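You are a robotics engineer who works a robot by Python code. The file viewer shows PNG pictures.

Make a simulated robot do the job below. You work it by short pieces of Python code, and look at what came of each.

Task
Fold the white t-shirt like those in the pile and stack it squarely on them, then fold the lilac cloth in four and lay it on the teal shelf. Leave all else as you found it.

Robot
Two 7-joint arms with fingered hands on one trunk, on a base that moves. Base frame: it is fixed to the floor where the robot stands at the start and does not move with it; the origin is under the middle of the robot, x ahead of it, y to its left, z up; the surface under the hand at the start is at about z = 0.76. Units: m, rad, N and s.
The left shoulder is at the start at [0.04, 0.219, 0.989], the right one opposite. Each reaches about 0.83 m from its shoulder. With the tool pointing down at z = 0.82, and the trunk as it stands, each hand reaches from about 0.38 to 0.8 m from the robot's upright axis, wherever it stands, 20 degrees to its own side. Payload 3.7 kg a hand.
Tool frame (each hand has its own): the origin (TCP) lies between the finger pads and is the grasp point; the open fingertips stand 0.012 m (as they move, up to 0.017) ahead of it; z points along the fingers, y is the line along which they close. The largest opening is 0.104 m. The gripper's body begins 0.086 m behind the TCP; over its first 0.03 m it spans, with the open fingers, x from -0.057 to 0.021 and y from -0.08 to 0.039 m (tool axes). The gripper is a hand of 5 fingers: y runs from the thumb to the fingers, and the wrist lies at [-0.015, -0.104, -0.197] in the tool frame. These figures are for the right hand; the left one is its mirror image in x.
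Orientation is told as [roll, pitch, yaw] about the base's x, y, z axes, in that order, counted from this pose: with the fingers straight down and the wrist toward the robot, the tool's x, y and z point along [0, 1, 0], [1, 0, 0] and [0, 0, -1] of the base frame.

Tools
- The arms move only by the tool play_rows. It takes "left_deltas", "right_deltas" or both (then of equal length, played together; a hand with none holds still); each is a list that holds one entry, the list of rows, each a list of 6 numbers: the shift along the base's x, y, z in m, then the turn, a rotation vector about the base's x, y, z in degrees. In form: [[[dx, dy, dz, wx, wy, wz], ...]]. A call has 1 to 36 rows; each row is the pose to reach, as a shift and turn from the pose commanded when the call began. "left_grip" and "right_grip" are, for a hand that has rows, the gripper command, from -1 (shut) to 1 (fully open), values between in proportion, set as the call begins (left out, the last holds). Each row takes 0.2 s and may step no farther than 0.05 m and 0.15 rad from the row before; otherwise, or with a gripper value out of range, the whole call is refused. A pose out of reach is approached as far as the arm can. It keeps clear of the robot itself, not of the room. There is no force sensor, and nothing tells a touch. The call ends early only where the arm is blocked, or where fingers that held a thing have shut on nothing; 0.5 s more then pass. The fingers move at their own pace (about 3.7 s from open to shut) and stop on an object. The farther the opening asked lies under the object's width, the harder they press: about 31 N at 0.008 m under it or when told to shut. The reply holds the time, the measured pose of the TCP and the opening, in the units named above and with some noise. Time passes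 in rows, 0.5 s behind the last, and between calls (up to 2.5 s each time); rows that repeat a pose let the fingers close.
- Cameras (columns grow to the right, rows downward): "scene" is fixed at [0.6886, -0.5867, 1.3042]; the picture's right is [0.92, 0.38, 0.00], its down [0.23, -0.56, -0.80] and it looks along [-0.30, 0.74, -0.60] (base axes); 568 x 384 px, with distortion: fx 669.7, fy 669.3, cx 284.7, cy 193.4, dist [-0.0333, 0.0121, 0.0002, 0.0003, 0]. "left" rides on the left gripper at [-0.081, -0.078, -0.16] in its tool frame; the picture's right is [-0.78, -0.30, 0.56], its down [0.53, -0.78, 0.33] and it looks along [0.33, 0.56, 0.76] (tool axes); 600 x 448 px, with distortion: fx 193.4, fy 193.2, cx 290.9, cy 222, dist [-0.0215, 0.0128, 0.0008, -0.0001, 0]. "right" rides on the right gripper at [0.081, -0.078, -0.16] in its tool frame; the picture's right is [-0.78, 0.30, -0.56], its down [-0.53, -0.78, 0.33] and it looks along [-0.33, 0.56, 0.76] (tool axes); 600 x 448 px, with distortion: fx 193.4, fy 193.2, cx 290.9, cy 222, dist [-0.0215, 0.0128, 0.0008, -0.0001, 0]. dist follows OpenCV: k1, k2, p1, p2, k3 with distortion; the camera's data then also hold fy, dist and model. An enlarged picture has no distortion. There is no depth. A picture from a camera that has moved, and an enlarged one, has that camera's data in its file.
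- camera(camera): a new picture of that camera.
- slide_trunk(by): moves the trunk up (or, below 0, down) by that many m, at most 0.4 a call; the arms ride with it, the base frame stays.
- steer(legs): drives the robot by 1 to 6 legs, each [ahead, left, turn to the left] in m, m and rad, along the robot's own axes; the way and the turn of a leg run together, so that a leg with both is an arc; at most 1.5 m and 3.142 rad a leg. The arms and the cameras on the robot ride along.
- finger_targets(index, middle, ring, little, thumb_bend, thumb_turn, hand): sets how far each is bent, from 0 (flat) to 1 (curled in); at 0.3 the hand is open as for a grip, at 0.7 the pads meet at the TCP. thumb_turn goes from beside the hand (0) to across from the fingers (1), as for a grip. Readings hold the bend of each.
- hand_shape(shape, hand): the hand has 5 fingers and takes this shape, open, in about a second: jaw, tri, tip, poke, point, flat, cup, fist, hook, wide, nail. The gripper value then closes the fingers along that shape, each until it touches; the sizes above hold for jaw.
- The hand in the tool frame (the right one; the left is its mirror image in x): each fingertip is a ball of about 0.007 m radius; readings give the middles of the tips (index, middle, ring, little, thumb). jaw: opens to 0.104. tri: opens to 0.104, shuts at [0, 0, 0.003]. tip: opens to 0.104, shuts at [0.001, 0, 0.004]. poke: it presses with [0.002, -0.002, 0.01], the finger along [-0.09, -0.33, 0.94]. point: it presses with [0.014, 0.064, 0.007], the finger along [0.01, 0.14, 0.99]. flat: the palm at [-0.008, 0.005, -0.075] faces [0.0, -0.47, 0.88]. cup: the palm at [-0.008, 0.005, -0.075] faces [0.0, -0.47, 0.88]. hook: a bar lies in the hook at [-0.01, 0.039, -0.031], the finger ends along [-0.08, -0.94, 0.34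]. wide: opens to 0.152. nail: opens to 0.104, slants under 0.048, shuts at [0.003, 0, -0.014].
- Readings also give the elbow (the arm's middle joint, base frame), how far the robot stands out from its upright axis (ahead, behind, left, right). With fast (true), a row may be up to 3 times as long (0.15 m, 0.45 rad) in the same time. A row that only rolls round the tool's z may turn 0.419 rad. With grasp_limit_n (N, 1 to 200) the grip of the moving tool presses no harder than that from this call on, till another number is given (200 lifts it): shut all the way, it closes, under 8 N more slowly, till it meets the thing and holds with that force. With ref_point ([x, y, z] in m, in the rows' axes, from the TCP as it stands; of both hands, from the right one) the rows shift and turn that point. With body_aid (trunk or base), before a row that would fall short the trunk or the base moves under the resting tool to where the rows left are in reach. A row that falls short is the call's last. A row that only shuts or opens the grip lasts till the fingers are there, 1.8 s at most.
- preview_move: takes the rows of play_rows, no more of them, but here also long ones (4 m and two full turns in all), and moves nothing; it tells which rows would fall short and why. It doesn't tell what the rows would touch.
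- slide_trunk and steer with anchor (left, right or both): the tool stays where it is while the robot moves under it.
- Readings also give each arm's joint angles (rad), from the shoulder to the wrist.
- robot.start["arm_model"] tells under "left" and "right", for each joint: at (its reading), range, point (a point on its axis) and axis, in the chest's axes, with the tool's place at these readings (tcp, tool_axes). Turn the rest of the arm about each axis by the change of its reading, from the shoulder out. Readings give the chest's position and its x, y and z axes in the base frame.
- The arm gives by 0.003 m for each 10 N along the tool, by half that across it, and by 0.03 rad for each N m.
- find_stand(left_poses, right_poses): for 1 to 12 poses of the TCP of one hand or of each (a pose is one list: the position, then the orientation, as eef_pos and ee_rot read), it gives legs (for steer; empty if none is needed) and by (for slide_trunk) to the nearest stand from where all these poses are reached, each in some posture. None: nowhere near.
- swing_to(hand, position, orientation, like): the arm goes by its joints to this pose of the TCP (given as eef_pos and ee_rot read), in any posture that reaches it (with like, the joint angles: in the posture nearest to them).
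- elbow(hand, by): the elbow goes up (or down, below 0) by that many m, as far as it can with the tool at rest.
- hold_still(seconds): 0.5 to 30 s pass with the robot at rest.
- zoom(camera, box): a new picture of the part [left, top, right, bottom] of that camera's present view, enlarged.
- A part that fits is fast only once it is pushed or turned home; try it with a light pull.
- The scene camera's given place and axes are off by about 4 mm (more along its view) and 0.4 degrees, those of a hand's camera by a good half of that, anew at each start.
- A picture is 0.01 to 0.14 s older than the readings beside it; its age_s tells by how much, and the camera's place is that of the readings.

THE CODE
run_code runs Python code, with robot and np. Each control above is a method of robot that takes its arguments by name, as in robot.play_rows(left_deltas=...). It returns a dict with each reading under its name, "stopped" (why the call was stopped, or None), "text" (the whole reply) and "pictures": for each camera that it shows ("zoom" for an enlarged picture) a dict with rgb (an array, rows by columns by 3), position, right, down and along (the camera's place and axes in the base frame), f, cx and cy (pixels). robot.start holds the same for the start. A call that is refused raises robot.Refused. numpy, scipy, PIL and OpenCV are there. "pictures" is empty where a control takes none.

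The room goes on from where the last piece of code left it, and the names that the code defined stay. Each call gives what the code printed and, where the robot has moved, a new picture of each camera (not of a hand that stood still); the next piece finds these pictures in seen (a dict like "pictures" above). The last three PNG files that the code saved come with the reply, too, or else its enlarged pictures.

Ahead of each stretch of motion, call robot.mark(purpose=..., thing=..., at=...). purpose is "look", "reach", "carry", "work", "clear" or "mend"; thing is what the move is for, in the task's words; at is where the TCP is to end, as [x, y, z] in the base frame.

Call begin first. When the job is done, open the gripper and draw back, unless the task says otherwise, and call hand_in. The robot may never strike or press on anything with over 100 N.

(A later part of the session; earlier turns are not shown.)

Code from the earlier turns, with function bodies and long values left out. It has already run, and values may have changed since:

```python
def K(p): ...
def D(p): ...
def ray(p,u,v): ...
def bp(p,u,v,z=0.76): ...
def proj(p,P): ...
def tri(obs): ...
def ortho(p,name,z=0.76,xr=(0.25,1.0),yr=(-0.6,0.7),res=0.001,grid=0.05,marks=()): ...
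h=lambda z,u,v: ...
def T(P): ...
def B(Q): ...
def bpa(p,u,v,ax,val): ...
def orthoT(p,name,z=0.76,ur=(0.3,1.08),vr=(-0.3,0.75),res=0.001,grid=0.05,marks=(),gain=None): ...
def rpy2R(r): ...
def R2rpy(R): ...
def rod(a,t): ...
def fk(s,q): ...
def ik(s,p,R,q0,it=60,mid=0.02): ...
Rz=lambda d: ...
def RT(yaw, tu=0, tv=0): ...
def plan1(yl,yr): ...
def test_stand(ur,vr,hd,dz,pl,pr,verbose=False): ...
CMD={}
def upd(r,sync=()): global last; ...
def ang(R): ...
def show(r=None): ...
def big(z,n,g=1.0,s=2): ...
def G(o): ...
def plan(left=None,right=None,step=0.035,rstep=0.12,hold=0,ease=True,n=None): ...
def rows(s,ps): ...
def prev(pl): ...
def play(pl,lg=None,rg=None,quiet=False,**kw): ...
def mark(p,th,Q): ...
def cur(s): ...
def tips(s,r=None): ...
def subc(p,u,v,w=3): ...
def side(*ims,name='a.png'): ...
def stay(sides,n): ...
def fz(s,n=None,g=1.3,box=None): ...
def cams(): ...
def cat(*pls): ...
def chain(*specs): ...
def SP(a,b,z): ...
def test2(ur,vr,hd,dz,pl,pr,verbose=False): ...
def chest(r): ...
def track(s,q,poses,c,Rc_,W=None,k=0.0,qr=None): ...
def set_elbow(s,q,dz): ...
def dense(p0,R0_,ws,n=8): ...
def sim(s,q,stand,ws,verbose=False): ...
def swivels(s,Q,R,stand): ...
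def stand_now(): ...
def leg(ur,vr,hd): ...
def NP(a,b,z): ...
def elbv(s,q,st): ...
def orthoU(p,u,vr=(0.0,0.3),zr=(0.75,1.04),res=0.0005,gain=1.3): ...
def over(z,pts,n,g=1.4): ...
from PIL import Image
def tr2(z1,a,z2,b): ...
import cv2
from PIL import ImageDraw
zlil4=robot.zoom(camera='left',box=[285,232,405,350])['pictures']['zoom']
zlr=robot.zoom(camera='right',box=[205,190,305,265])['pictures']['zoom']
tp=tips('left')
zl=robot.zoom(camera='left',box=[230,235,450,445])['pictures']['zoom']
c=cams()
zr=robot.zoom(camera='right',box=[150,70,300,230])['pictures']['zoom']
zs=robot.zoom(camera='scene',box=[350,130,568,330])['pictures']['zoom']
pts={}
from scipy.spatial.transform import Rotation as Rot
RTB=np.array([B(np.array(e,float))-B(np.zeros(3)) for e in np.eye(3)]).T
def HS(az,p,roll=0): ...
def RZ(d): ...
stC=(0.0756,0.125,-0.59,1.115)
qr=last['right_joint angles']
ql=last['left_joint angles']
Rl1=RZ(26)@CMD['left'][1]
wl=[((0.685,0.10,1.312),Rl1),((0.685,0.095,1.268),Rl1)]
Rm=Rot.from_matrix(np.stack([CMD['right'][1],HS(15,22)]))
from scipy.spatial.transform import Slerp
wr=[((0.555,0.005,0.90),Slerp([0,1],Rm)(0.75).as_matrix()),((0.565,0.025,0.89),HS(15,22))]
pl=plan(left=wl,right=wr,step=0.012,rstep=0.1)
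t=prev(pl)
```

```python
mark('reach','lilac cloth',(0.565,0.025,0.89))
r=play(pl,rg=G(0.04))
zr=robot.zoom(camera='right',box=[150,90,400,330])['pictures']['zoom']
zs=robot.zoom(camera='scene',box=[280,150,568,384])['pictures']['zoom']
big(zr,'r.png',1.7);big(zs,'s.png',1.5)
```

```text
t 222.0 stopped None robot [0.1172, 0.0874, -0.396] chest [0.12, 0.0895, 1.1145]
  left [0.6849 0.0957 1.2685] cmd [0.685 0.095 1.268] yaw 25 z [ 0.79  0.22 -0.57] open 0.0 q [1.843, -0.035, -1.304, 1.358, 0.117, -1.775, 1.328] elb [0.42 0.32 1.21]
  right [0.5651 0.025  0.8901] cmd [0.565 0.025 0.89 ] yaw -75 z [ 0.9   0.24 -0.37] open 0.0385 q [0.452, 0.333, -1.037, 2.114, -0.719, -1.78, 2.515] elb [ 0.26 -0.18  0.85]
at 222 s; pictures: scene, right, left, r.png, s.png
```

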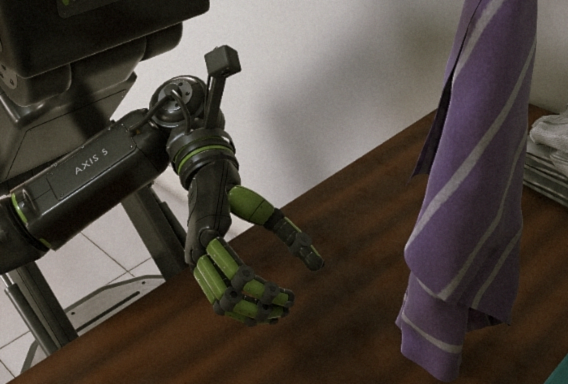

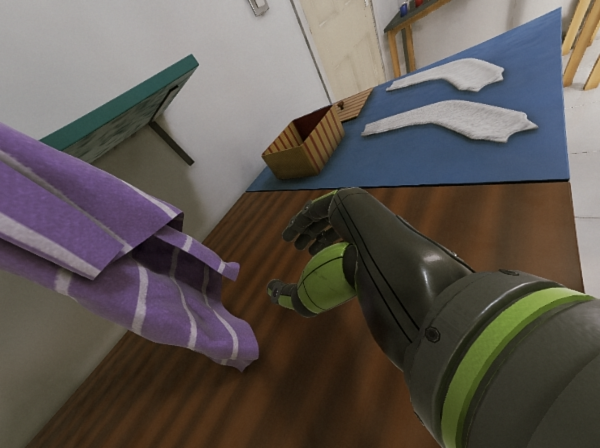

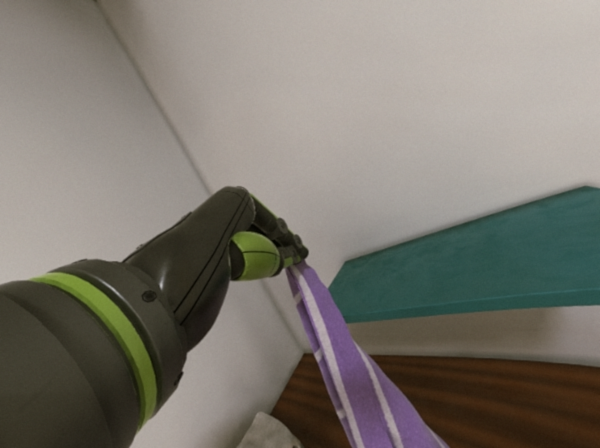

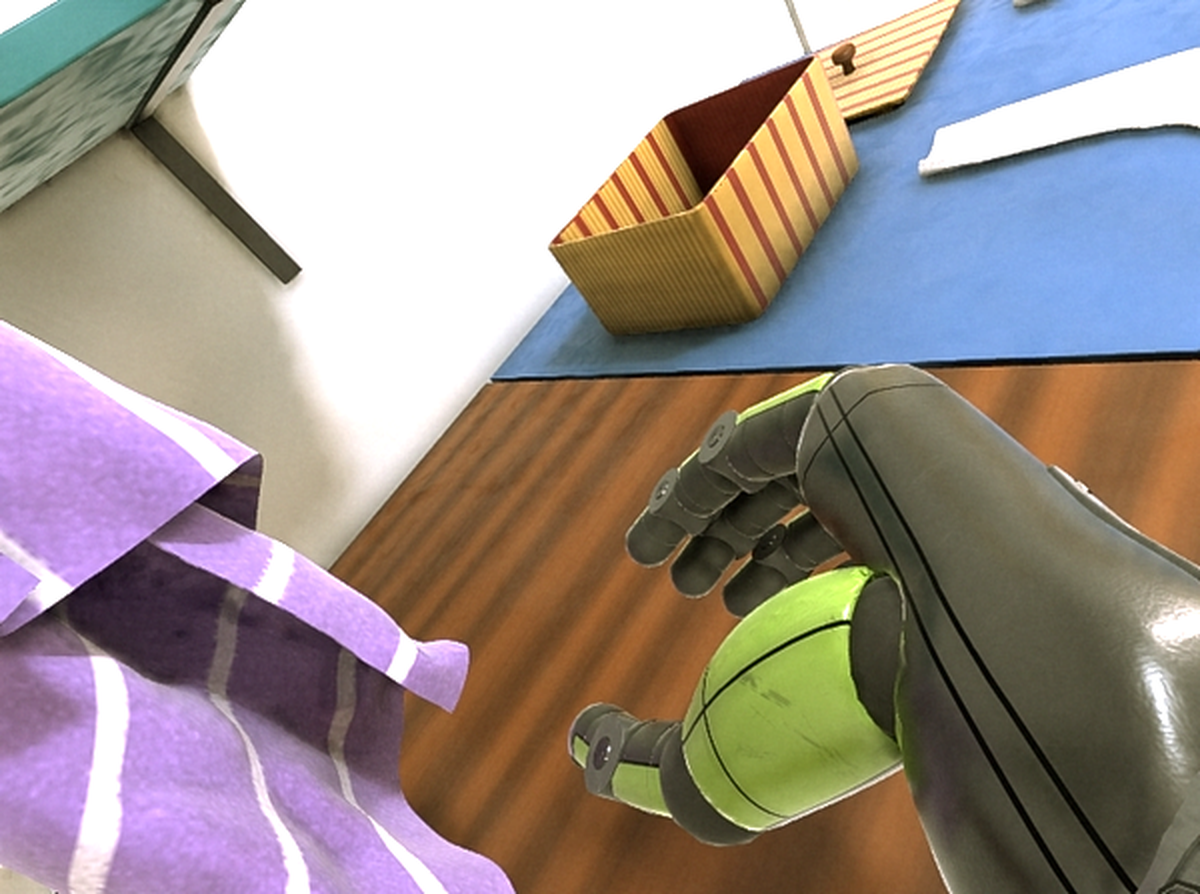

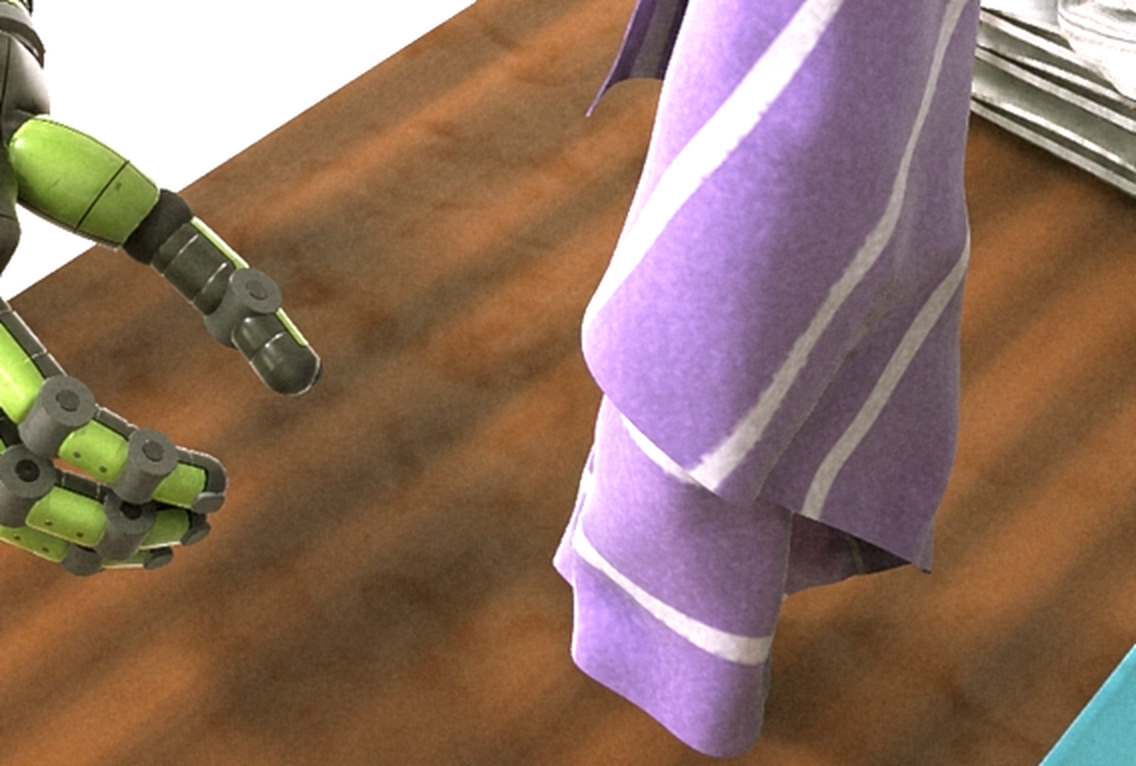

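```python
zr=robot.zoom(camera='right',box=[180,225,280,300])['pictures']['zoom']
zs=robot.zoom(camera='scene',box=[360,290,500,384])['pictures']['zoom']
zr_b=robot.zoom(camera='right',box=[180,225,280,300])['pictures']['zoom']
big(zr,'r.png',1.7);big(zs,'s.png',1.5); big(zr_b,'r2.png',1.7)
```

```text
at 222 s; pictures: r.png, s.png, r2.png
```

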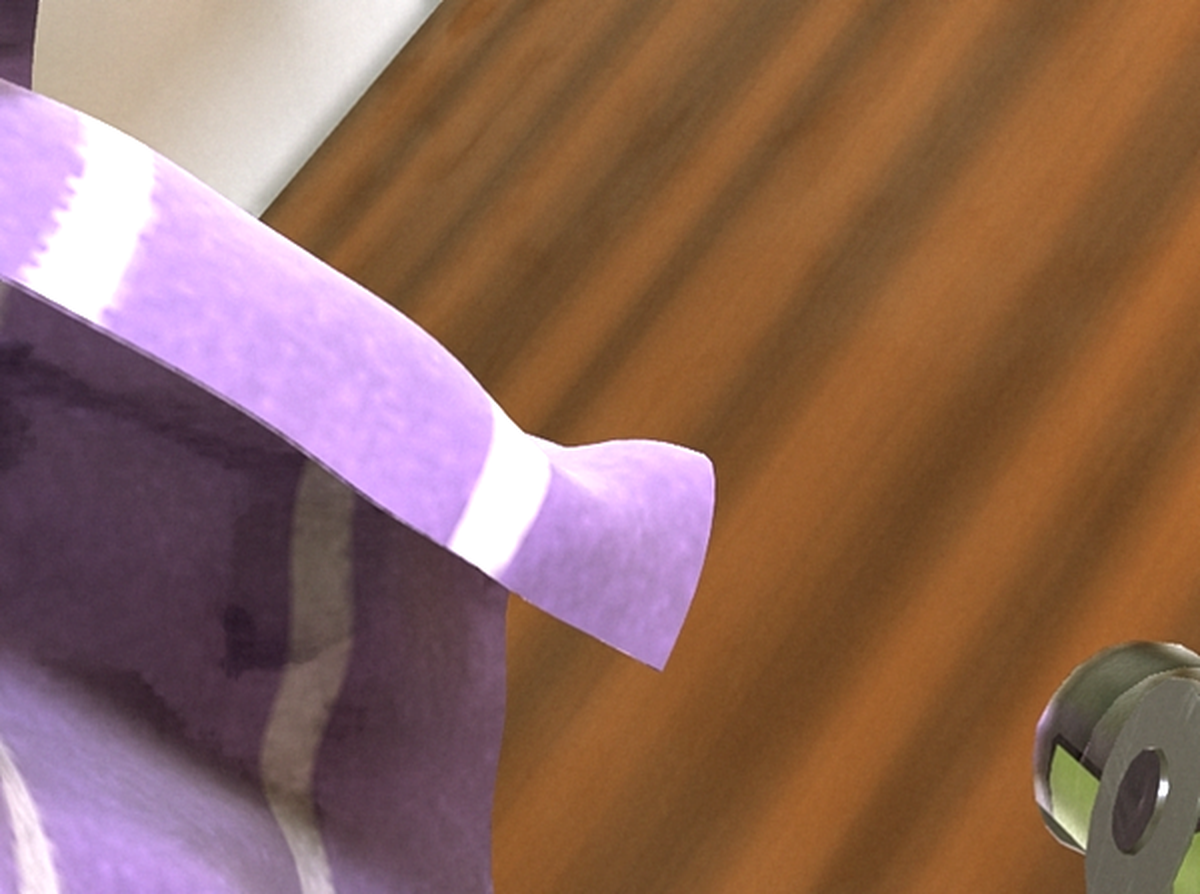

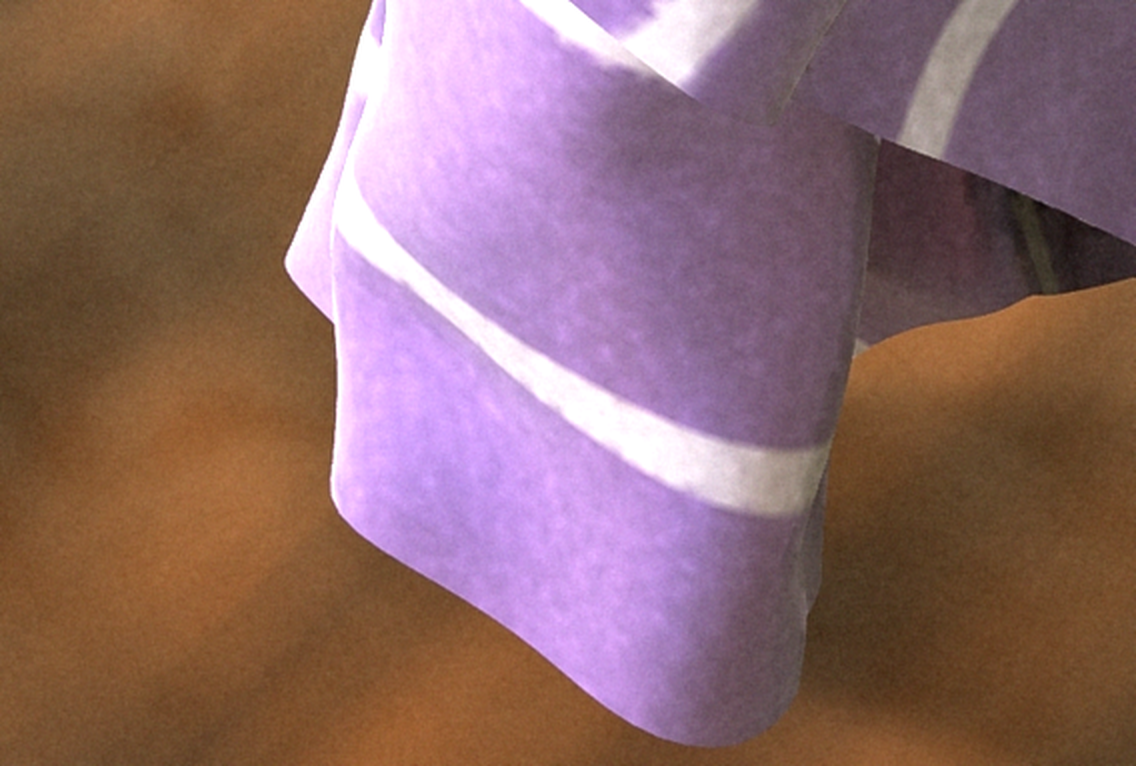

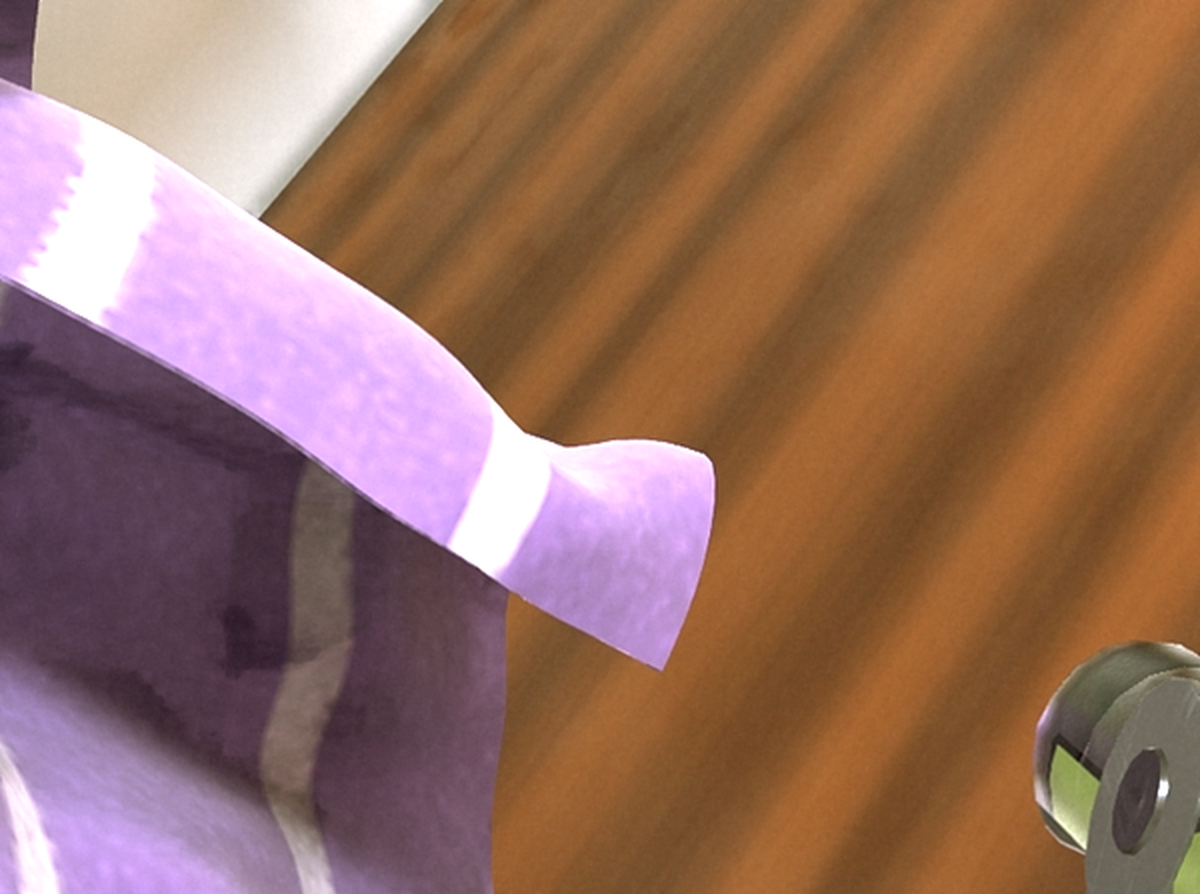

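```python
def ray(z,x,y):
    p,u,v=h(z,x,y)
    d=np.array(p['along'])+np.array(p['right'])*(u-p['cx'])/p['f']+np.array(p['down'])*(v-p['cy'])/p['f']
    return np.array(p['position']),d/np.linalg.norm(d)
def epi(z1,ptsl,z2,name,rng=(0.15,0.4),g=1.5):
    im=Image.fromarray(np.clip(z2['rgb']*g,0,255).astype(np.uint8)); im=im.resize((im.width*2,im.height*2),Image.LANCZOS); d=ImageDraw.Draw(im)
    for (x,y),col in zip(ptsl,['red','lime','cyan','yellow','orange']):
        o,dv=ray(z1,x,y)
        for s in np.arange(rng[0],rng[1],0.01):
            uv=2*np.array(proj(z2,o+s*dv)).ravel()[:2]
            d.ellipse([uv[0]-3,uv[1]-3,uv[0]+3,uv[1]+3],fill=col); d.text((uv[0]+4,uv[1]+2),f'{s:.2f}',fill=col)
    im.save(name)
epi(zr,[(665,668),(712,462),(475,560),(60,300)],zs,'e.png')
for xy in [(665,668),(712,462),(475,560)]:
    o,dv=ray(zr,*xy); print(xy,[np.round(T(o+s*dv),3) for s in (0.27,0.28,0.29,0.30)])
```

```text
Traceback (most recent call last):
  File "code130", line 13, in <module>
    epi(zr,[(665,668),(712,462),(475,560),(60,300)],zs,'e.png')
    ~~~^^^^^^^^^^^^^^^^^^^^^^^^^^^^^^^^^^^^^^^^^^^^^^^^^^^^^^^^
  File "code130", line 10, in epi
    uv=2*np.array(proj(z2,o+s*dv)).ravel()[:2]
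                  ~~~~^^^^^^^^^^^
  File "code2", line 16, in proj
    P=np.atleast_2d(np.array(P,float)); c=(P-np.array(p['position']))@Rm(p).T
                                                                      ~~^^^
TypeError: 'scipy.spatial.transform._rotation.Rotation' object is not callable
at 222 s; pictures: none, as the robot has not moved
```

```python
def Rm(p): return np.array([p['right'],p['down'],p['along']],float)
print(np.round(2*np.array(proj(zl,B(np.array([0.882,0.457,1.013])))),0))
epi(zr,[(665,668),(712,462),(475,560),(60,300)],zs,'e.png')
for xy in [(665,668),(712,462),(475,560)]:
    o,dv=ray(zr,*xy); print(xy,[np.round(T(o+s*dv),3) for s in (0.27,0.28,0.29,0.30)])
```

```text
[[487. 112.]]
(665, 668) [array([0.65 , 0.068, 0.866]), array([0.658, 0.068, 0.86 ]), array([0.666, 0.068, 0.854]), array([0.674, 0.068, 0.848])]
(712, 462) [array([0.654, 0.048, 0.873]), array([0.662, 0.047, 0.868]), array([0.67 , 0.046, 0.862]), array([0.679, 0.045, 0.857])]
(475, 560) [array([0.663, 0.07 , 0.885]), array([0.671, 0.07 , 0.88 ]), array([0.68 , 0.07 , 0.875]), array([0.688, 0.07 , 0.87 ])]
at 222 s; pictures: e.png
```

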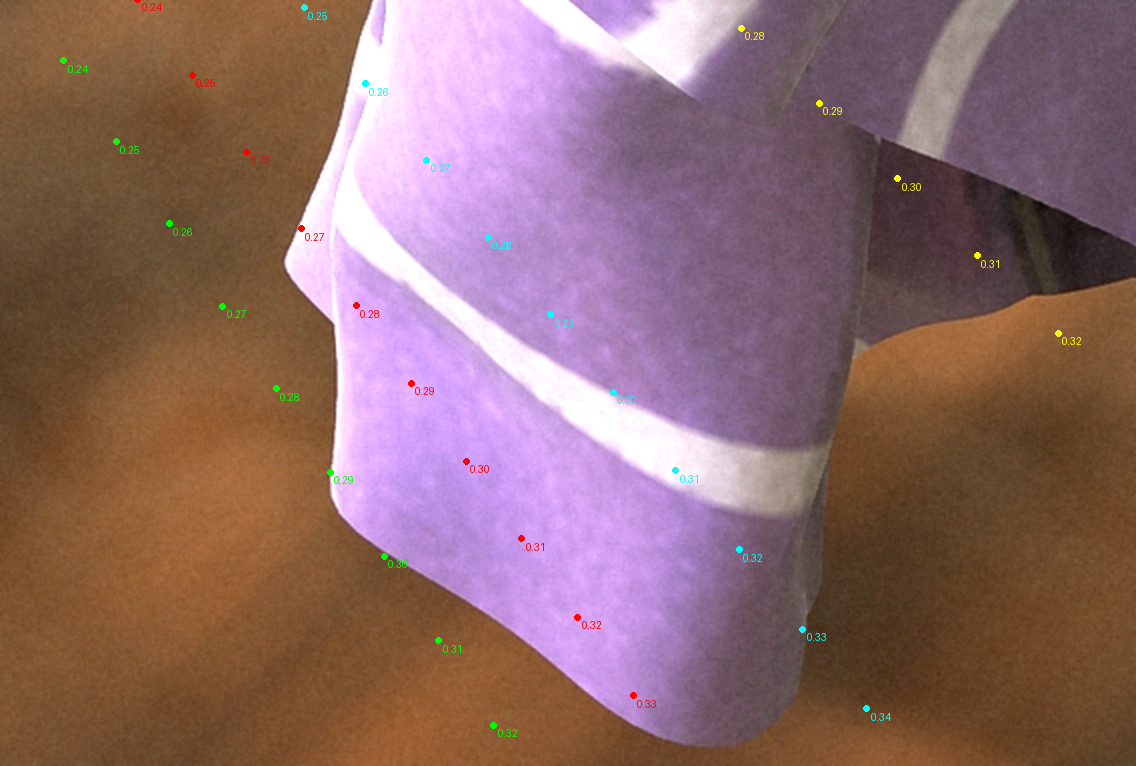

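```python
zr0=zr
pl=plan(right=[((0.628,0.055,0.886),HS(4,22))],step=0.015)
t=prev(pl); print(t[:60])
mark('reach','lilac cloth',(0.663,0.058,0.883))
r=play(pl,rg=G(0.044))
zr=robot.zoom(camera='right',box=[210,210,330,320])['pictures']['zoom']
zs=robot.zoom(camera='scene',box=[300,260,480,384])['pictures']['zoom']
big(zr,'r.png',1.7);big(zs,'s.png',1.5); print(tips('right'))
```

```text
PREVIEW 6 rows: every row is in reach
right fingertips at the last pose, as now bent (base frame): [[0.6, -0.213, 0.89], [0.594, -0.211, 0.875], [0.584, -0.208, 0.86], [0.568, -0.205, 0.851], [0.614, -0.16, 0.885]]
every row is in reach
right fingertips at the last pose, as 
t 224.1 stopped None robot [0.1172, 0.0874, -0.396] chest [0.1205, 0.0898, 1.1149]
  left [0.6851 0.0965 1.2684] cmd [0.685 0.095 1.268] yaw 25 z [ 0.79  0.22 -0.57] open 0.0 q [1.841, -0.033, -1.304, 1.363, 0.117, -1.777, 1.33] elb [0.42 0.32 1.21]
  right [0.6282 0.0555 0.8865] cmd [0.628 0.055 0.886] yaw -86 z [ 0.92  0.07 -0.38] open 0.0427 q [0.543, 0.052, -0.942, 1.723, -0.82, -1.782, 2.538] elb [ 0.29 -0.09  0.85]
[[0.6368 0.0275 0.8904]
 [0.63   0.0266 0.8757]
 [0.6198 0.0264 0.8612]
 [0.6029 0.0228 0.8519]
 [0.6279 0.086  0.8862]]
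at 224 s; pictures: scene, right, r.png, s.png
```

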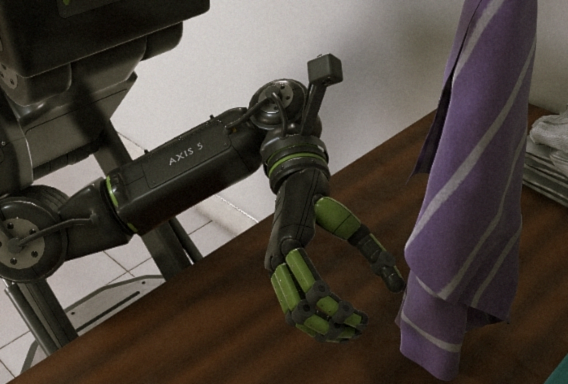

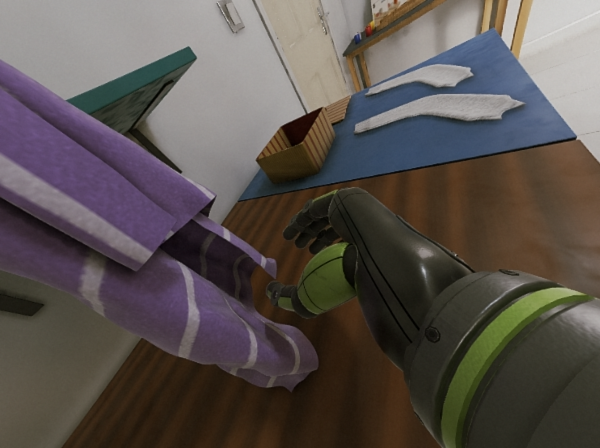

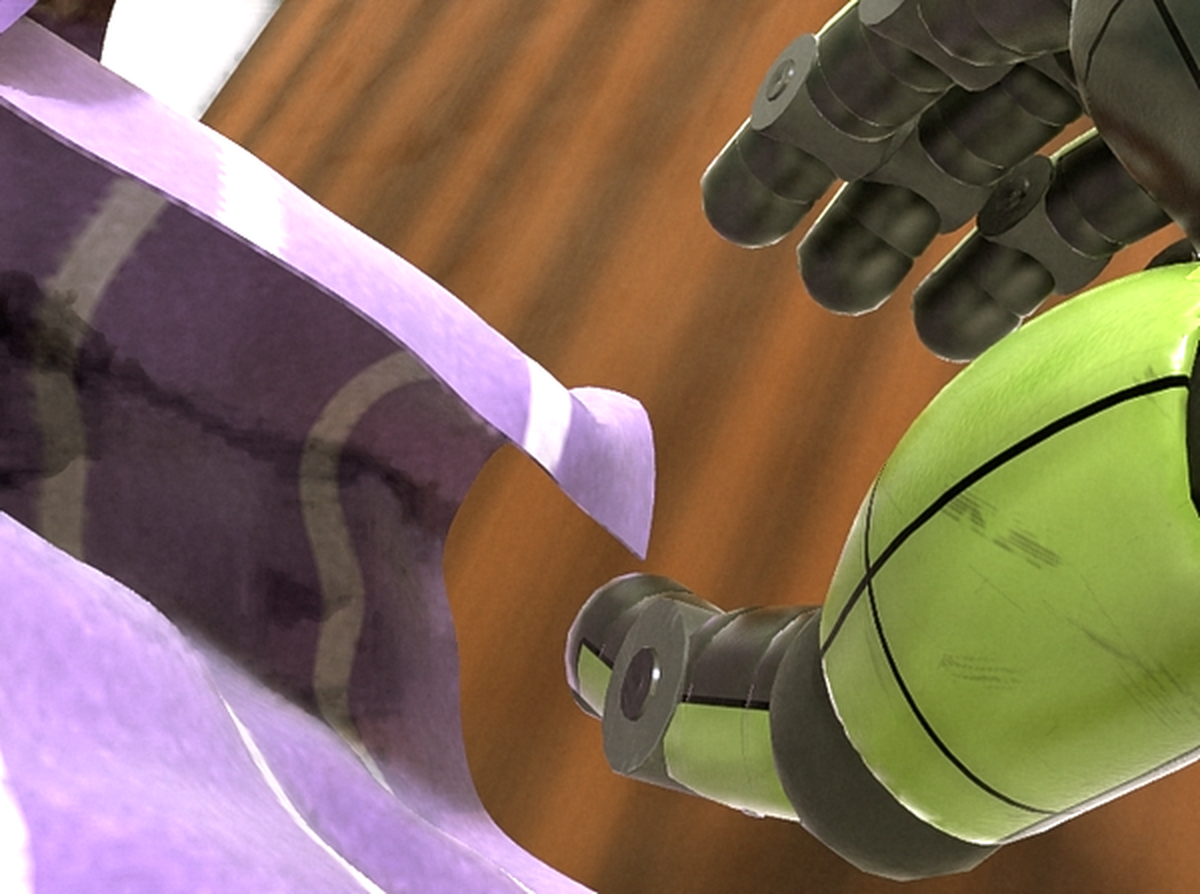

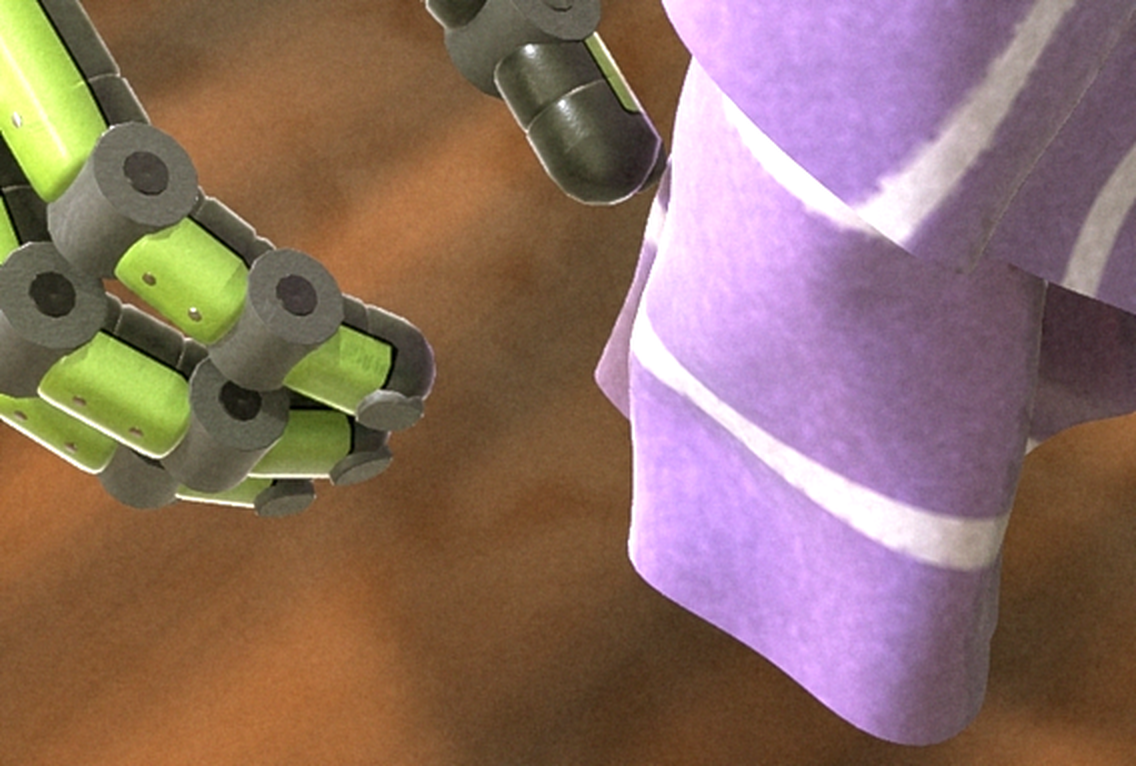

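```python
for n,a,b in [('d',(665,668),(644,558)),('s8',(475,560),(540,460)),('s7',(60,300),(250,238)),('foldbot',(712,462),(643,403))]:
    P,e=tr2(zr0,a,zr,b); print(n, np.round(T(P),4), np.round(e[0],4))
tp=tips('right')
for i in (0,4): print(np.round(2*np.array(proj(zs,B(tp[i]))).ravel()[:2]), np.round(2*np.array(proj(zr,B(tp[i]))).ravel()[:2]))
```

```text
Traceback (most recent call last):
  File "code133", line 2, in <module>
    P,e=tr2(zr0,a,zr,b); print(n, np.round(T(P),4), np.round(e[0],4))
        ~~~^^^^^^^^^^^^
  File "code92", line 2, in tr2
    return tri([h(z1,*a),h(z2,*b)])
  File "code2", line 26, in tri
    d=ray(p,u,v);M=np.eye(3)-np.outer(d,d);A+=M;b+=M@np.array(p['position'])
                   ~~~~~~~~~^~~~~~~~~~~~~~
ValueError: operands could not be broadcast together with shapes (3,3) (6,6)
at 224 s; pictures: none, as the robot has not moved
```

```python
def ray(p,u,v):
    if p.get('dist') is not None and np.any(p['dist']):
        K=np.array([[p['f'],0,p['cx']],[0,p.get('fy',p['f']),p['cy']],[0,0,1.]])
        x,y=cv2.undistortPoints(np.array([[[u,v]]],float),K,np.array(p['dist'],float)).ravel()
    else:
        x,y=(u-p['cx'])/p['f'],(v-p['cy'])/p.get('fy',p['f'])
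    d=np.array(p['along'])+np.array(p['right'])*x+np.array(p['down'])*y
    return d/np.linalg.norm(d)
def zray(z,x,y):
    p,u,v=h(z,x,y); return np.array(p['position']),ray(p,u,v)
def epi(z1,ptsl,z2,name,rng=(0.15,0.4),g=1.5):
    im=Image.fromarray(np.clip(z2['rgb']*g,0,255).astype(np.uint8)); im=im.resize((im.width*2,im.height*2),Image.LANCZOS); d=ImageDraw.Draw(im)
    for (x,y),col in zip(ptsl,['red','lime','cyan','yellow','orange']):
        o,dv=zray(z1,x,y)
        for s in np.arange(rng[0],rng[1],0.01):
            uv=2*np.array(proj(z2,o+s*dv)).ravel()[:2]
            d.ellipse([uv[0]-3,uv[1]-3,uv[0]+3,uv[1]+3],fill=col); d.text((uv[0]+4,uv[1]+2),f'{s:.2f}',fill=col)
    im.save(name)
print(np.round(T(tr2(zlil4,(528,57),zlr,(895,608))[0]),3))
P=B(np.array([0.6,0.1,0.76])); uv=np.array(proj(c['scene'],P)).ravel(); print(T(bp(c['scene'],uv[0],uv[1],0.76)))
for n,a,b in [('d',(665,668),(644,558)),('s8',(475,560),(540,460)),('s7',(60,300),(250,238)),('foldbot',(712,462),(643,403))]:
    P,e=tr2(zr0,a,zr,b); print(n, np.round(T(P),4), np.round(e[0],4))
tp=tips('right')
for i in (0,4): print(np.round(2*np.array(proj(zs,B(tp[i]))).ravel()[:2]), np.round(2*np.array(proj(zr,B(tp[i]))).ravel()[:2]))
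```

```text
[0.931 0.473 0.785]
[0.6  0.1  0.76]
d [0.6592 0.0685 0.8586] 0.0003
s8 [0.6515 0.0698 0.8916] 0.0005
s7 [0.6537 0.0701 0.9411] 0.0005
foldbot [0.6677 0.0468 0.8634] 0.0006
[368. 346.] [756. 186.]
[578. 117.] [649. 629.]
at 224 s; pictures: none, as the robot has not moved
```

```python
r=play(plan(right=[((0.668,0.057,0.882),None)],step=0.012),quiet=True)
zr1=robot.zoom(camera='right',box=[230,210,350,310])['pictures']['zoom']
r=play(stay(('right',),9),rg=-1)
zr=robot.zoom(camera='right',box=[230,210,350,310])['pictures']['zoom']
zs=robot.zoom(camera='scene',box=[320,260,500,384])['pictures']['zoom']
big(zr1,'r1.png',1.7);big(zr,'r.png',1.7);big(zs,'s.png',1.5)
```

```text
t 229.4 stopped None robot [0.1172, 0.0874, -0.396] chest [0.1206, 0.0901, 1.1154]
  left [0.6852 0.0967 1.2684] cmd [0.685 0.095 1.268] yaw 25 z [ 0.79  0.22 -0.57] open 0.0 q [1.841, -0.033, -1.304, 1.365, 0.117, -1.778, 1.33] elb [0.42 0.32 1.21]
  right [0.6677 0.057  0.8824] cmd [0.668 0.057 0.882] yaw -86 z [ 0.92  0.07 -0.38] open 0.0 q [0.613, 0.026, -0.911, 1.569, -0.771, -1.696, 2.581] elb [ 0.31 -0.08  0.86]
at 229 s; pictures: scene, right, r1.png, r.png, s.png
```

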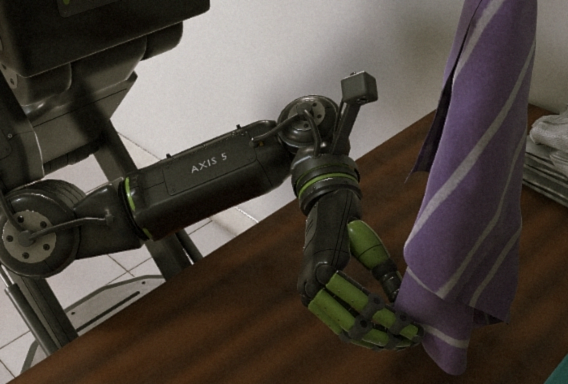

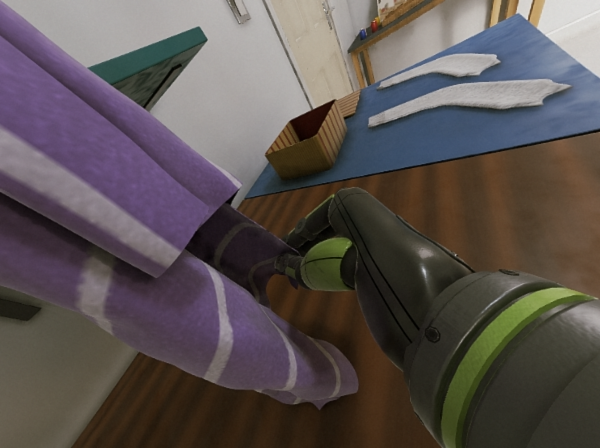

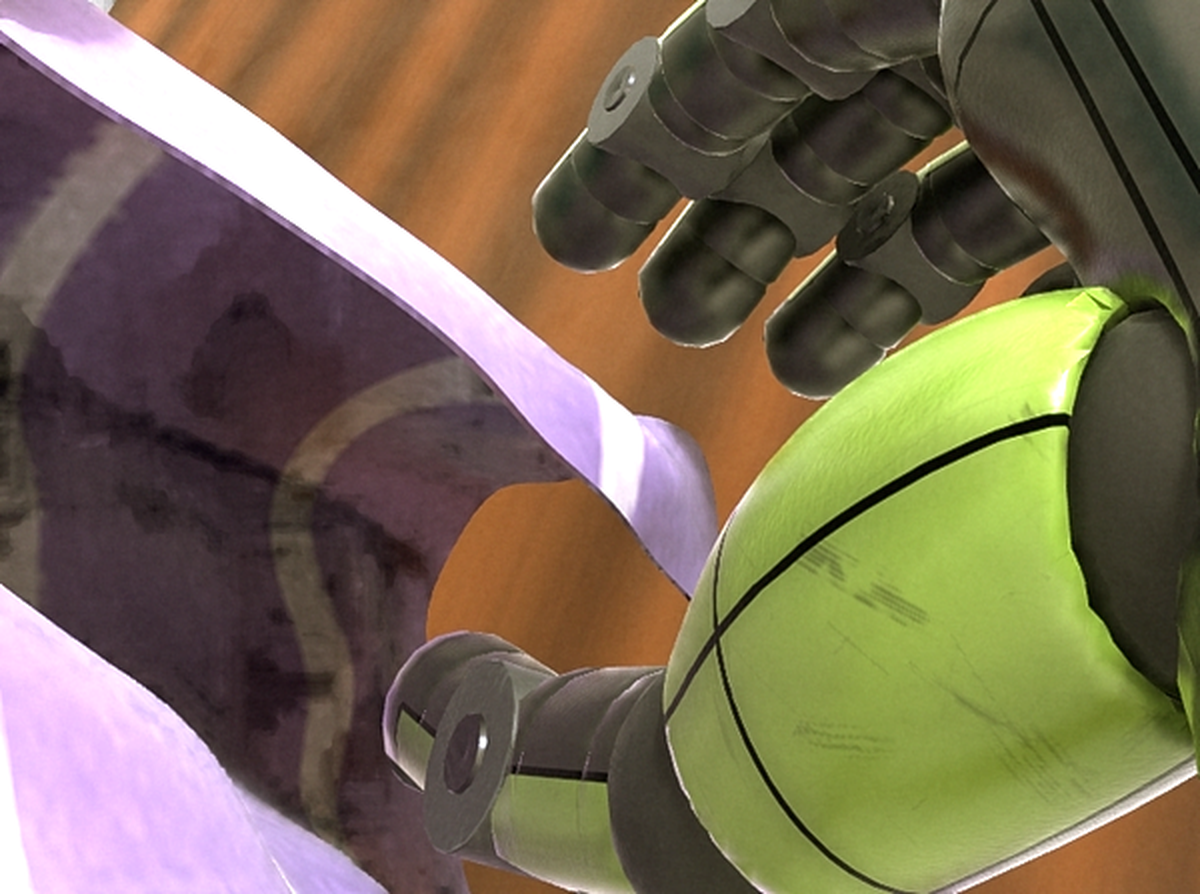

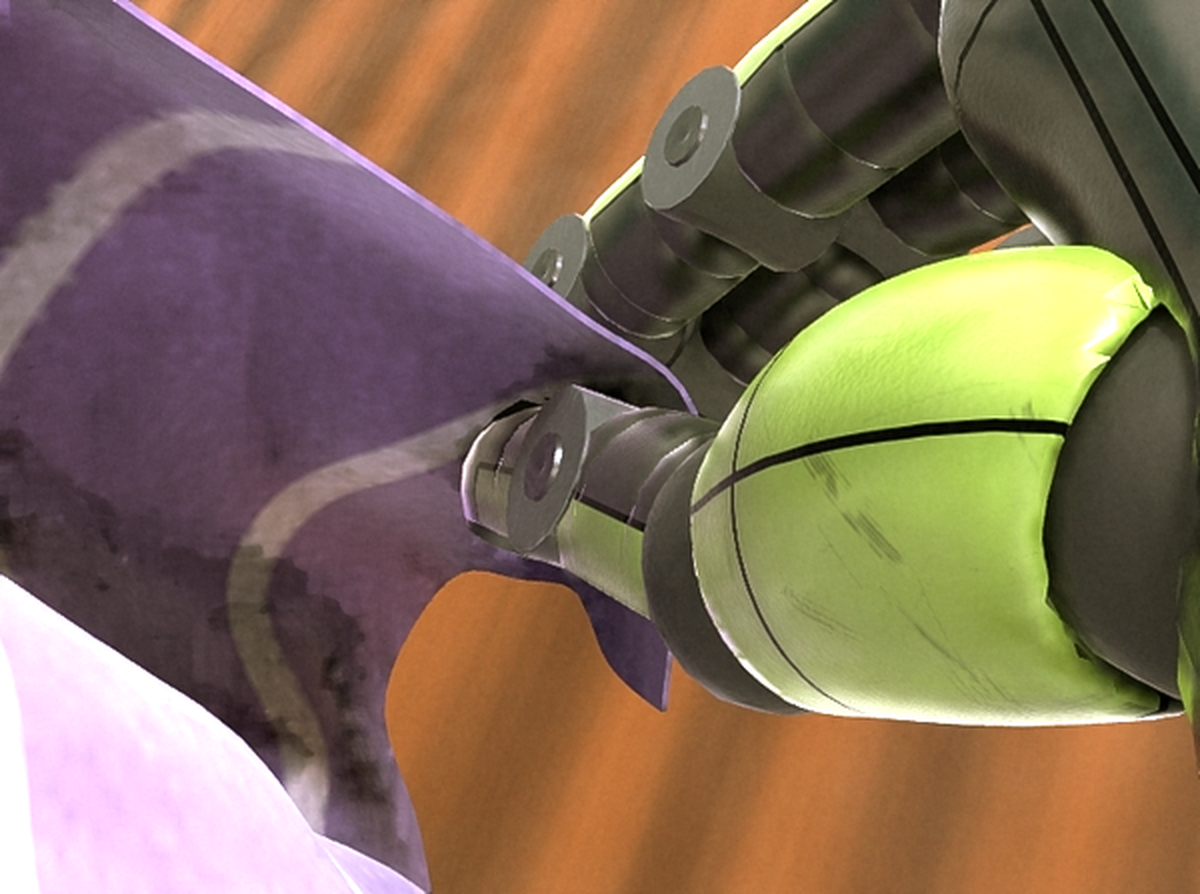

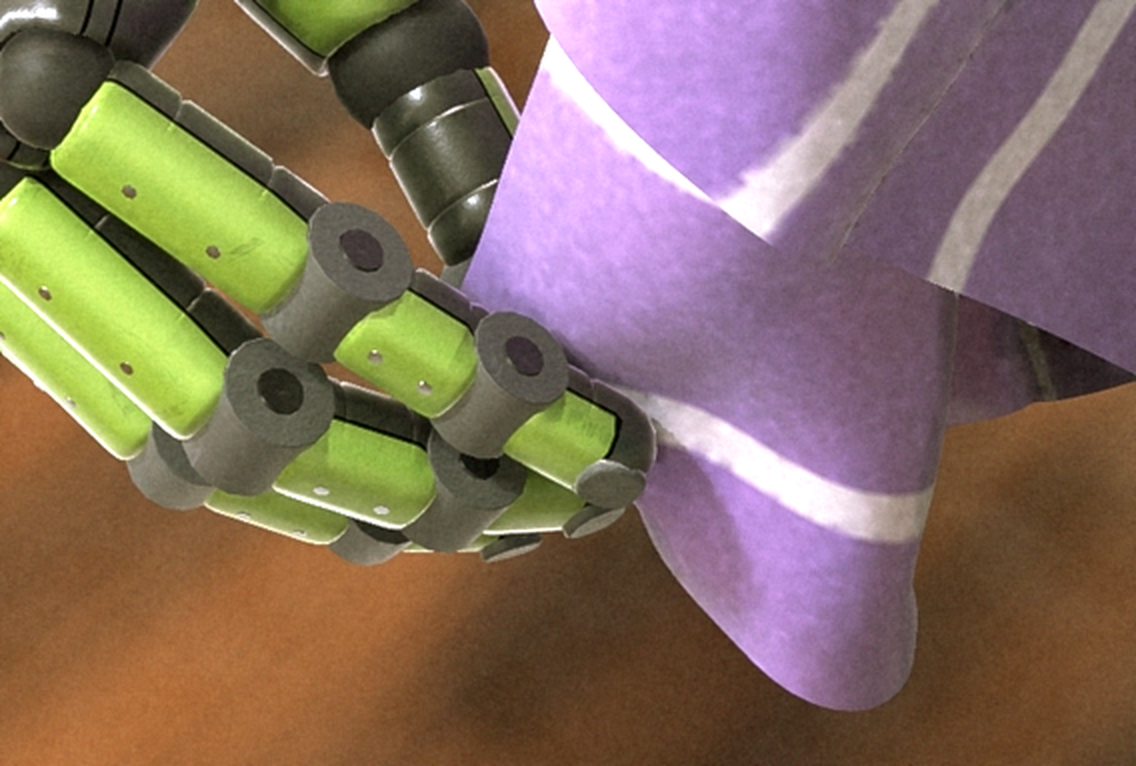

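```python
def SL(R0,R1,s): return Slerp([0,1],Rot.from_matrix(np.stack([R0,R1])))(s).as_matrix()
RL2=RT(-35,35,-8); RR2=RT(12,35,5)
wl=[((0.69,0.21,1.25),SL(CMD['left'][1],RL2,0.5)),((0.695,0.31,1.125),RL2)]
wr=[((0.68,-0.025,1.01),SL(CMD['right'][1],RR2,0.5)),((0.695,-0.06,1.115),RR2)]
print(sim('left',last['left_joint angles'],stC,wl,verbose=True)[1]); print(sim('right',last['right_joint angles'],stC,wr,verbose=True)[1])
pl=plan(left=wl,right=wr,step=0.02,rstep=0.1)
t=prev(pl); print(t[:60])
print(type(pl), pl.keys() if hasattr(pl,'keys') else len(pl))
```

```text
[ 1.75  0.52 -1.15  1.74  0.52 -1.35  0.94] [0.4  0.48 1.17] [0.48 0.24 1.31] 0.0
   [ 1.55  0.94 -1.16  1.73  1.15 -0.79  0.22] [0.32 0.59 1.12] [0.52 0.4  1.23] 0.0
l: err 0.000 mg 0.26(j6) elb vmax 0.59 zmin 1.12
   [ 0.87  0.54 -0.88  2.   -0.22 -1.44  1.72] [ 0.33 -0.25  0.94] [ 0.46 -0.01  1.07] 0.0
   [ 1.35  0.8  -0.94  1.84  0.69 -1.11  0.73] [ 0.34 -0.31  1.08] [ 0.5  -0.11  1.22] 0.0
r: err 0.000 mg 0.33(j6) elb vmax -0.11 zmin 0.87
PREVIEW 19 rows: every row is in reach
left fingertips at the last pose, as now bent (base frame): [[0.758, 0.019, 1.121], [0.773, 0.03, 1.125], [0.783, 0.043, 1.131], [0.789, 0.054, 1.145], [0.764, 0.025, 1.125]]
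right fingertips at the last pose, as now bent (base frame): [[0.63, -0.312, 1.114], [0.622, -0.328, 1.112], [0.615, -0.345, 1.116], [0.609, -0.357, 1.128], [0.62, -0.316, 1.111]]
every row is in reach
left fingertips at the last pose, as n
<class 'dict'> dict_keys(['left', 'right'])
at 229 s; pictures: scene
```

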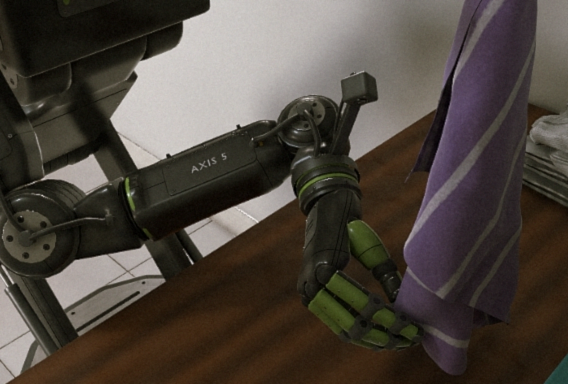

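```python
for vL,yl in [(0.255,-25),(0.255,-10)]:
    RL2=RT(yl,35,-3); RR2=RT(10,35,3); vR=vL-0.38
    wl=[((0.69,0.17,1.25),SL(CMD['left'][1],RL2,0.5)),((0.695,vL-0.005,1.125),RL2),((0.66,vL,1.03),RT(yl,28,-3)),((0.49,vL,0.88),RT(yl,10,-3)),((0.6,vL,0.88),RT(yl,15,-3)),((0.70,vL,0.785),RT(yl,22,-3))]
    wr=[((0.68,-0.06,1.01),SL(CMD['right'][1],RR2,0.5)),((0.695,vR+0.005,1.115),RR2),((0.66,vR,1.03),RT(10,28,3)),((0.49,vR,0.88),RT(10,10,3)),((0.6,vR,0.88),RT(10,15,3)),((0.70,vR,0.785),RT(10,22,3))]
    print(sim('left',last['left_joint angles'],stC,wl,verbose=True)[1])
print(sim('right',last['right_joint angles'],stC,wr,verbose=True)[1])
```

```text
[ 1.77  0.36 -1.17  1.66  0.44 -1.48  1.01] [0.41 0.44 1.18] [0.48 0.18 1.31] 0.0
   [ 1.56  0.75 -1.16  1.8   0.79 -1.04  0.63] [0.36 0.54 1.12] [0.51 0.32 1.23] 0.0
   [ 1.4   0.83 -1.21  1.95  0.73 -1.04  0.73] [0.34 0.56 1.08] [0.49 0.32 1.16] 0.0
   [ 1.12  1.02 -1.33  2.4   0.61 -1.17  1.02] [0.29 0.6  1.04] [0.37 0.32 1.06] 0.0
   [ 1.17  0.89 -1.33  2.03  0.63 -0.98  0.86] [0.32 0.58 1.04] [0.46 0.32 1.04] 0.0
   [ 1.02  0.68 -1.35  1.54  0.36 -0.62  0.85] [0.34 0.53 0.98] [0.54 0.32 0.93] 0.0
l: err 0.000 mg 0.12(j4) elb vmax 0.60 zmin 0.98
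   [ 1.77  0.31 -1.17  1.63  0.38 -1.58  1.11] [0.42 0.42 1.18] [0.48 0.16 1.31] 0.0
   [ 1.52  0.69 -1.13  1.83  0.6  -1.23  0.93] [0.38 0.53 1.11] [0.5  0.29 1.23] 0.0
   [ 1.37  0.77 -1.18  1.98  0.56 -1.24  1.03] [0.36 0.55 1.07] [0.48 0.3  1.16] 0.0
   [ 1.09  0.93 -1.31  2.42  0.5  -1.43  1.29] [0.3  0.58 1.02] [0.36 0.3  1.05] 0.0
   [ 1.13  0.83 -1.3   2.07  0.48 -1.2   1.15] [0.33 0.56 1.02] [0.45 0.3  1.04] 0.0
   [ 1.    0.64 -1.35  1.57  0.17 -0.82  1.19] [0.34 0.52 0.97] [0.53 0.3  0.93] 0.0
l: err 0.000 mg 0.09(j4) elb vmax 0.58 zmin 0.97
   [ 0.85  0.62 -0.84  2.02 -0.17 -1.41  1.72] [ 0.32 -0.27  0.95] [ 0.46 -0.04  1.07] 0.0
   [ 1.33  0.92 -0.91  1.82  0.76 -1.04  0.65] [ 0.31 -0.34  1.08] [ 0.5  -0.16  1.22] 0.0
   [ 1.18  1.02 -0.94  1.95  0.75 -1.02  0.74] [ 0.28 -0.36  1.06] [ 0.48 -0.17  1.16] 0.0
   [ 0.84  1.35 -1.05  2.39  0.67 -1.01  1.03] [ 0.18 -0.4   1.07] [ 0.36 -0.17  1.05] 0.0
   [ 0.93  1.11 -1.05  2.03  0.66 -0.94  0.86] [ 0.24 -0.37  1.03] [ 0.45 -0.17  1.04] 0.0
   [ 0.83  0.83 -1.09  1.53  0.39 -0.59  0.84] [ 0.28 -0.32  0.97] [ 0.53 -0.17  0.93] 0.0
r: err 0.000 mg 0.13(j4) elb vmax -0.11 zmin 0.87
at 229 s; pictures: none, as the robot has not moved
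```

```python
vL=0.25; vR=-0.125
RL2=RT(-25,38,-3); RR2=RT(10,38,3)
wl=[((0.705,0.17,1.25),SL(CMD['left'][1],RL2,0.5)),((0.735,vL,1.125),RL2)]
wr=[((0.695,-0.06,1.01),SL(CMD['right'][1],RR2,0.5)),((0.735,vR,1.11),RR2)]
pl=plan(left=wl,right=wr,step=0.02,rstep=0.1)
print(np.round([np.linalg.norm(np.array(a[0])-np.array(b[0])) for a,b in zip(pl['left'],pl['right'])],3))
t=prev(pl); print(t[:60])
mark('work','lilac cloth',(0.735,vL,1.125))
if 'every row' in t: r=play(pl)
c=cams()
side(np.clip(c['left']['rgb']*1.5,0,255).astype(np.uint8),np.clip(c['right']['rgb']*1.5,0,255).astype(np.uint8),name='a.png') if False else None
```

```text
[0.381 0.369 0.359 0.351 0.344 0.338 0.335 0.333 0.332 0.333 0.334 0.334
 0.336 0.339 0.344 0.35  0.359 0.37  0.375]
PREVIEW 19 rows: every row is in reach
left fingertips at the last pose, as now bent (base frame): [[0.774, -0.052, 1.121], [0.787, -0.038, 1.125], [0.794, -0.024, 1.131], [0.798, -0.012, 1.145], [0.779, -0.045, 1.125]]
right fingertips at the last pose, as now bent (base frame): [[0.642, -0.387, 1.109], [0.635, -0.403, 1.107], [0.627, -0.42, 1.111], [0.619, -0.431, 1.124], [0.633, -0.391, 1.105]]
every row is in reach
left fingertips at the last pose, as n
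t 233.7 stopped None robot [0.1172, 0.0874, -0.396] chest [0.1209, 0.0899, 1.1155]
  left [0.7349 0.251  1.1249] cmd [0.735 0.25  1.125] yaw -30 z [ 0.62 -0.05 -0.79] open 0.0 q [1.562, 0.689, -1.204, 1.667, 0.738, -0.927, 0.609] elb [0.37 0.53 1.12]
  right [ 0.7352 -0.1251  1.1101] cmd [ 0.735 -0.125  1.11 ] yaw 12 z [ 0.62  0.05 -0.78] open 0.0 q [1.361, 0.906, -0.988, 1.7, 0.721, -0.897, 0.646] elb [ 0.32 -0.33  1.08]
at 234 s; pictures: scene, right, left
```

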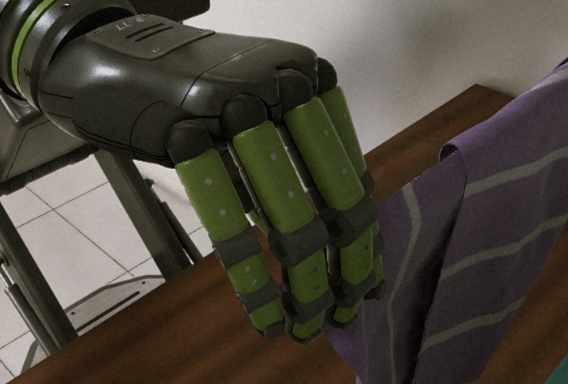

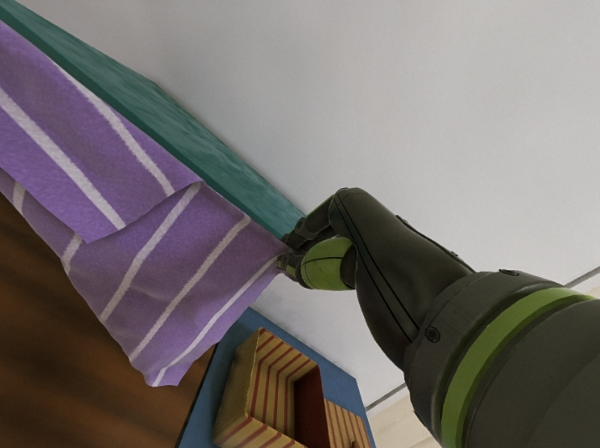

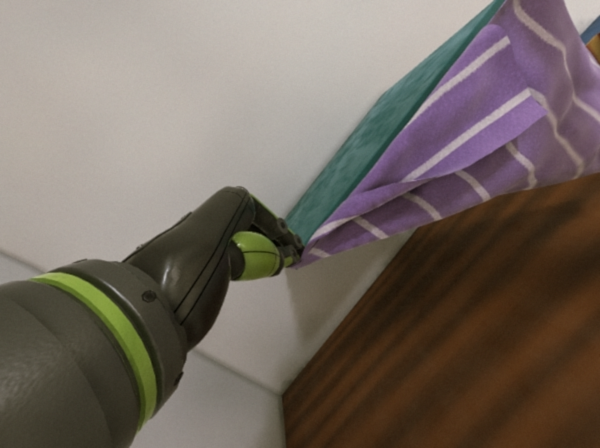

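```python
c=cams()
zl=robot.zoom(camera='left',box=[270,0,600,290])['pictures']['zoom']
zr=robot.zoom(camera='right',box=[0,10,330,400])['pictures']['zoom']
big(zl,'l.png',1.6);big(zr,'r.png',1.6)
Image.fromarray(np.clip(c['scene']['rgb']*1.8,0,255).astype(np.uint8)).resize((1136,768),Image.LANCZOS).save('s.png')
```

```text
at 236 s; pictures: l.png, r.png, s.png
```

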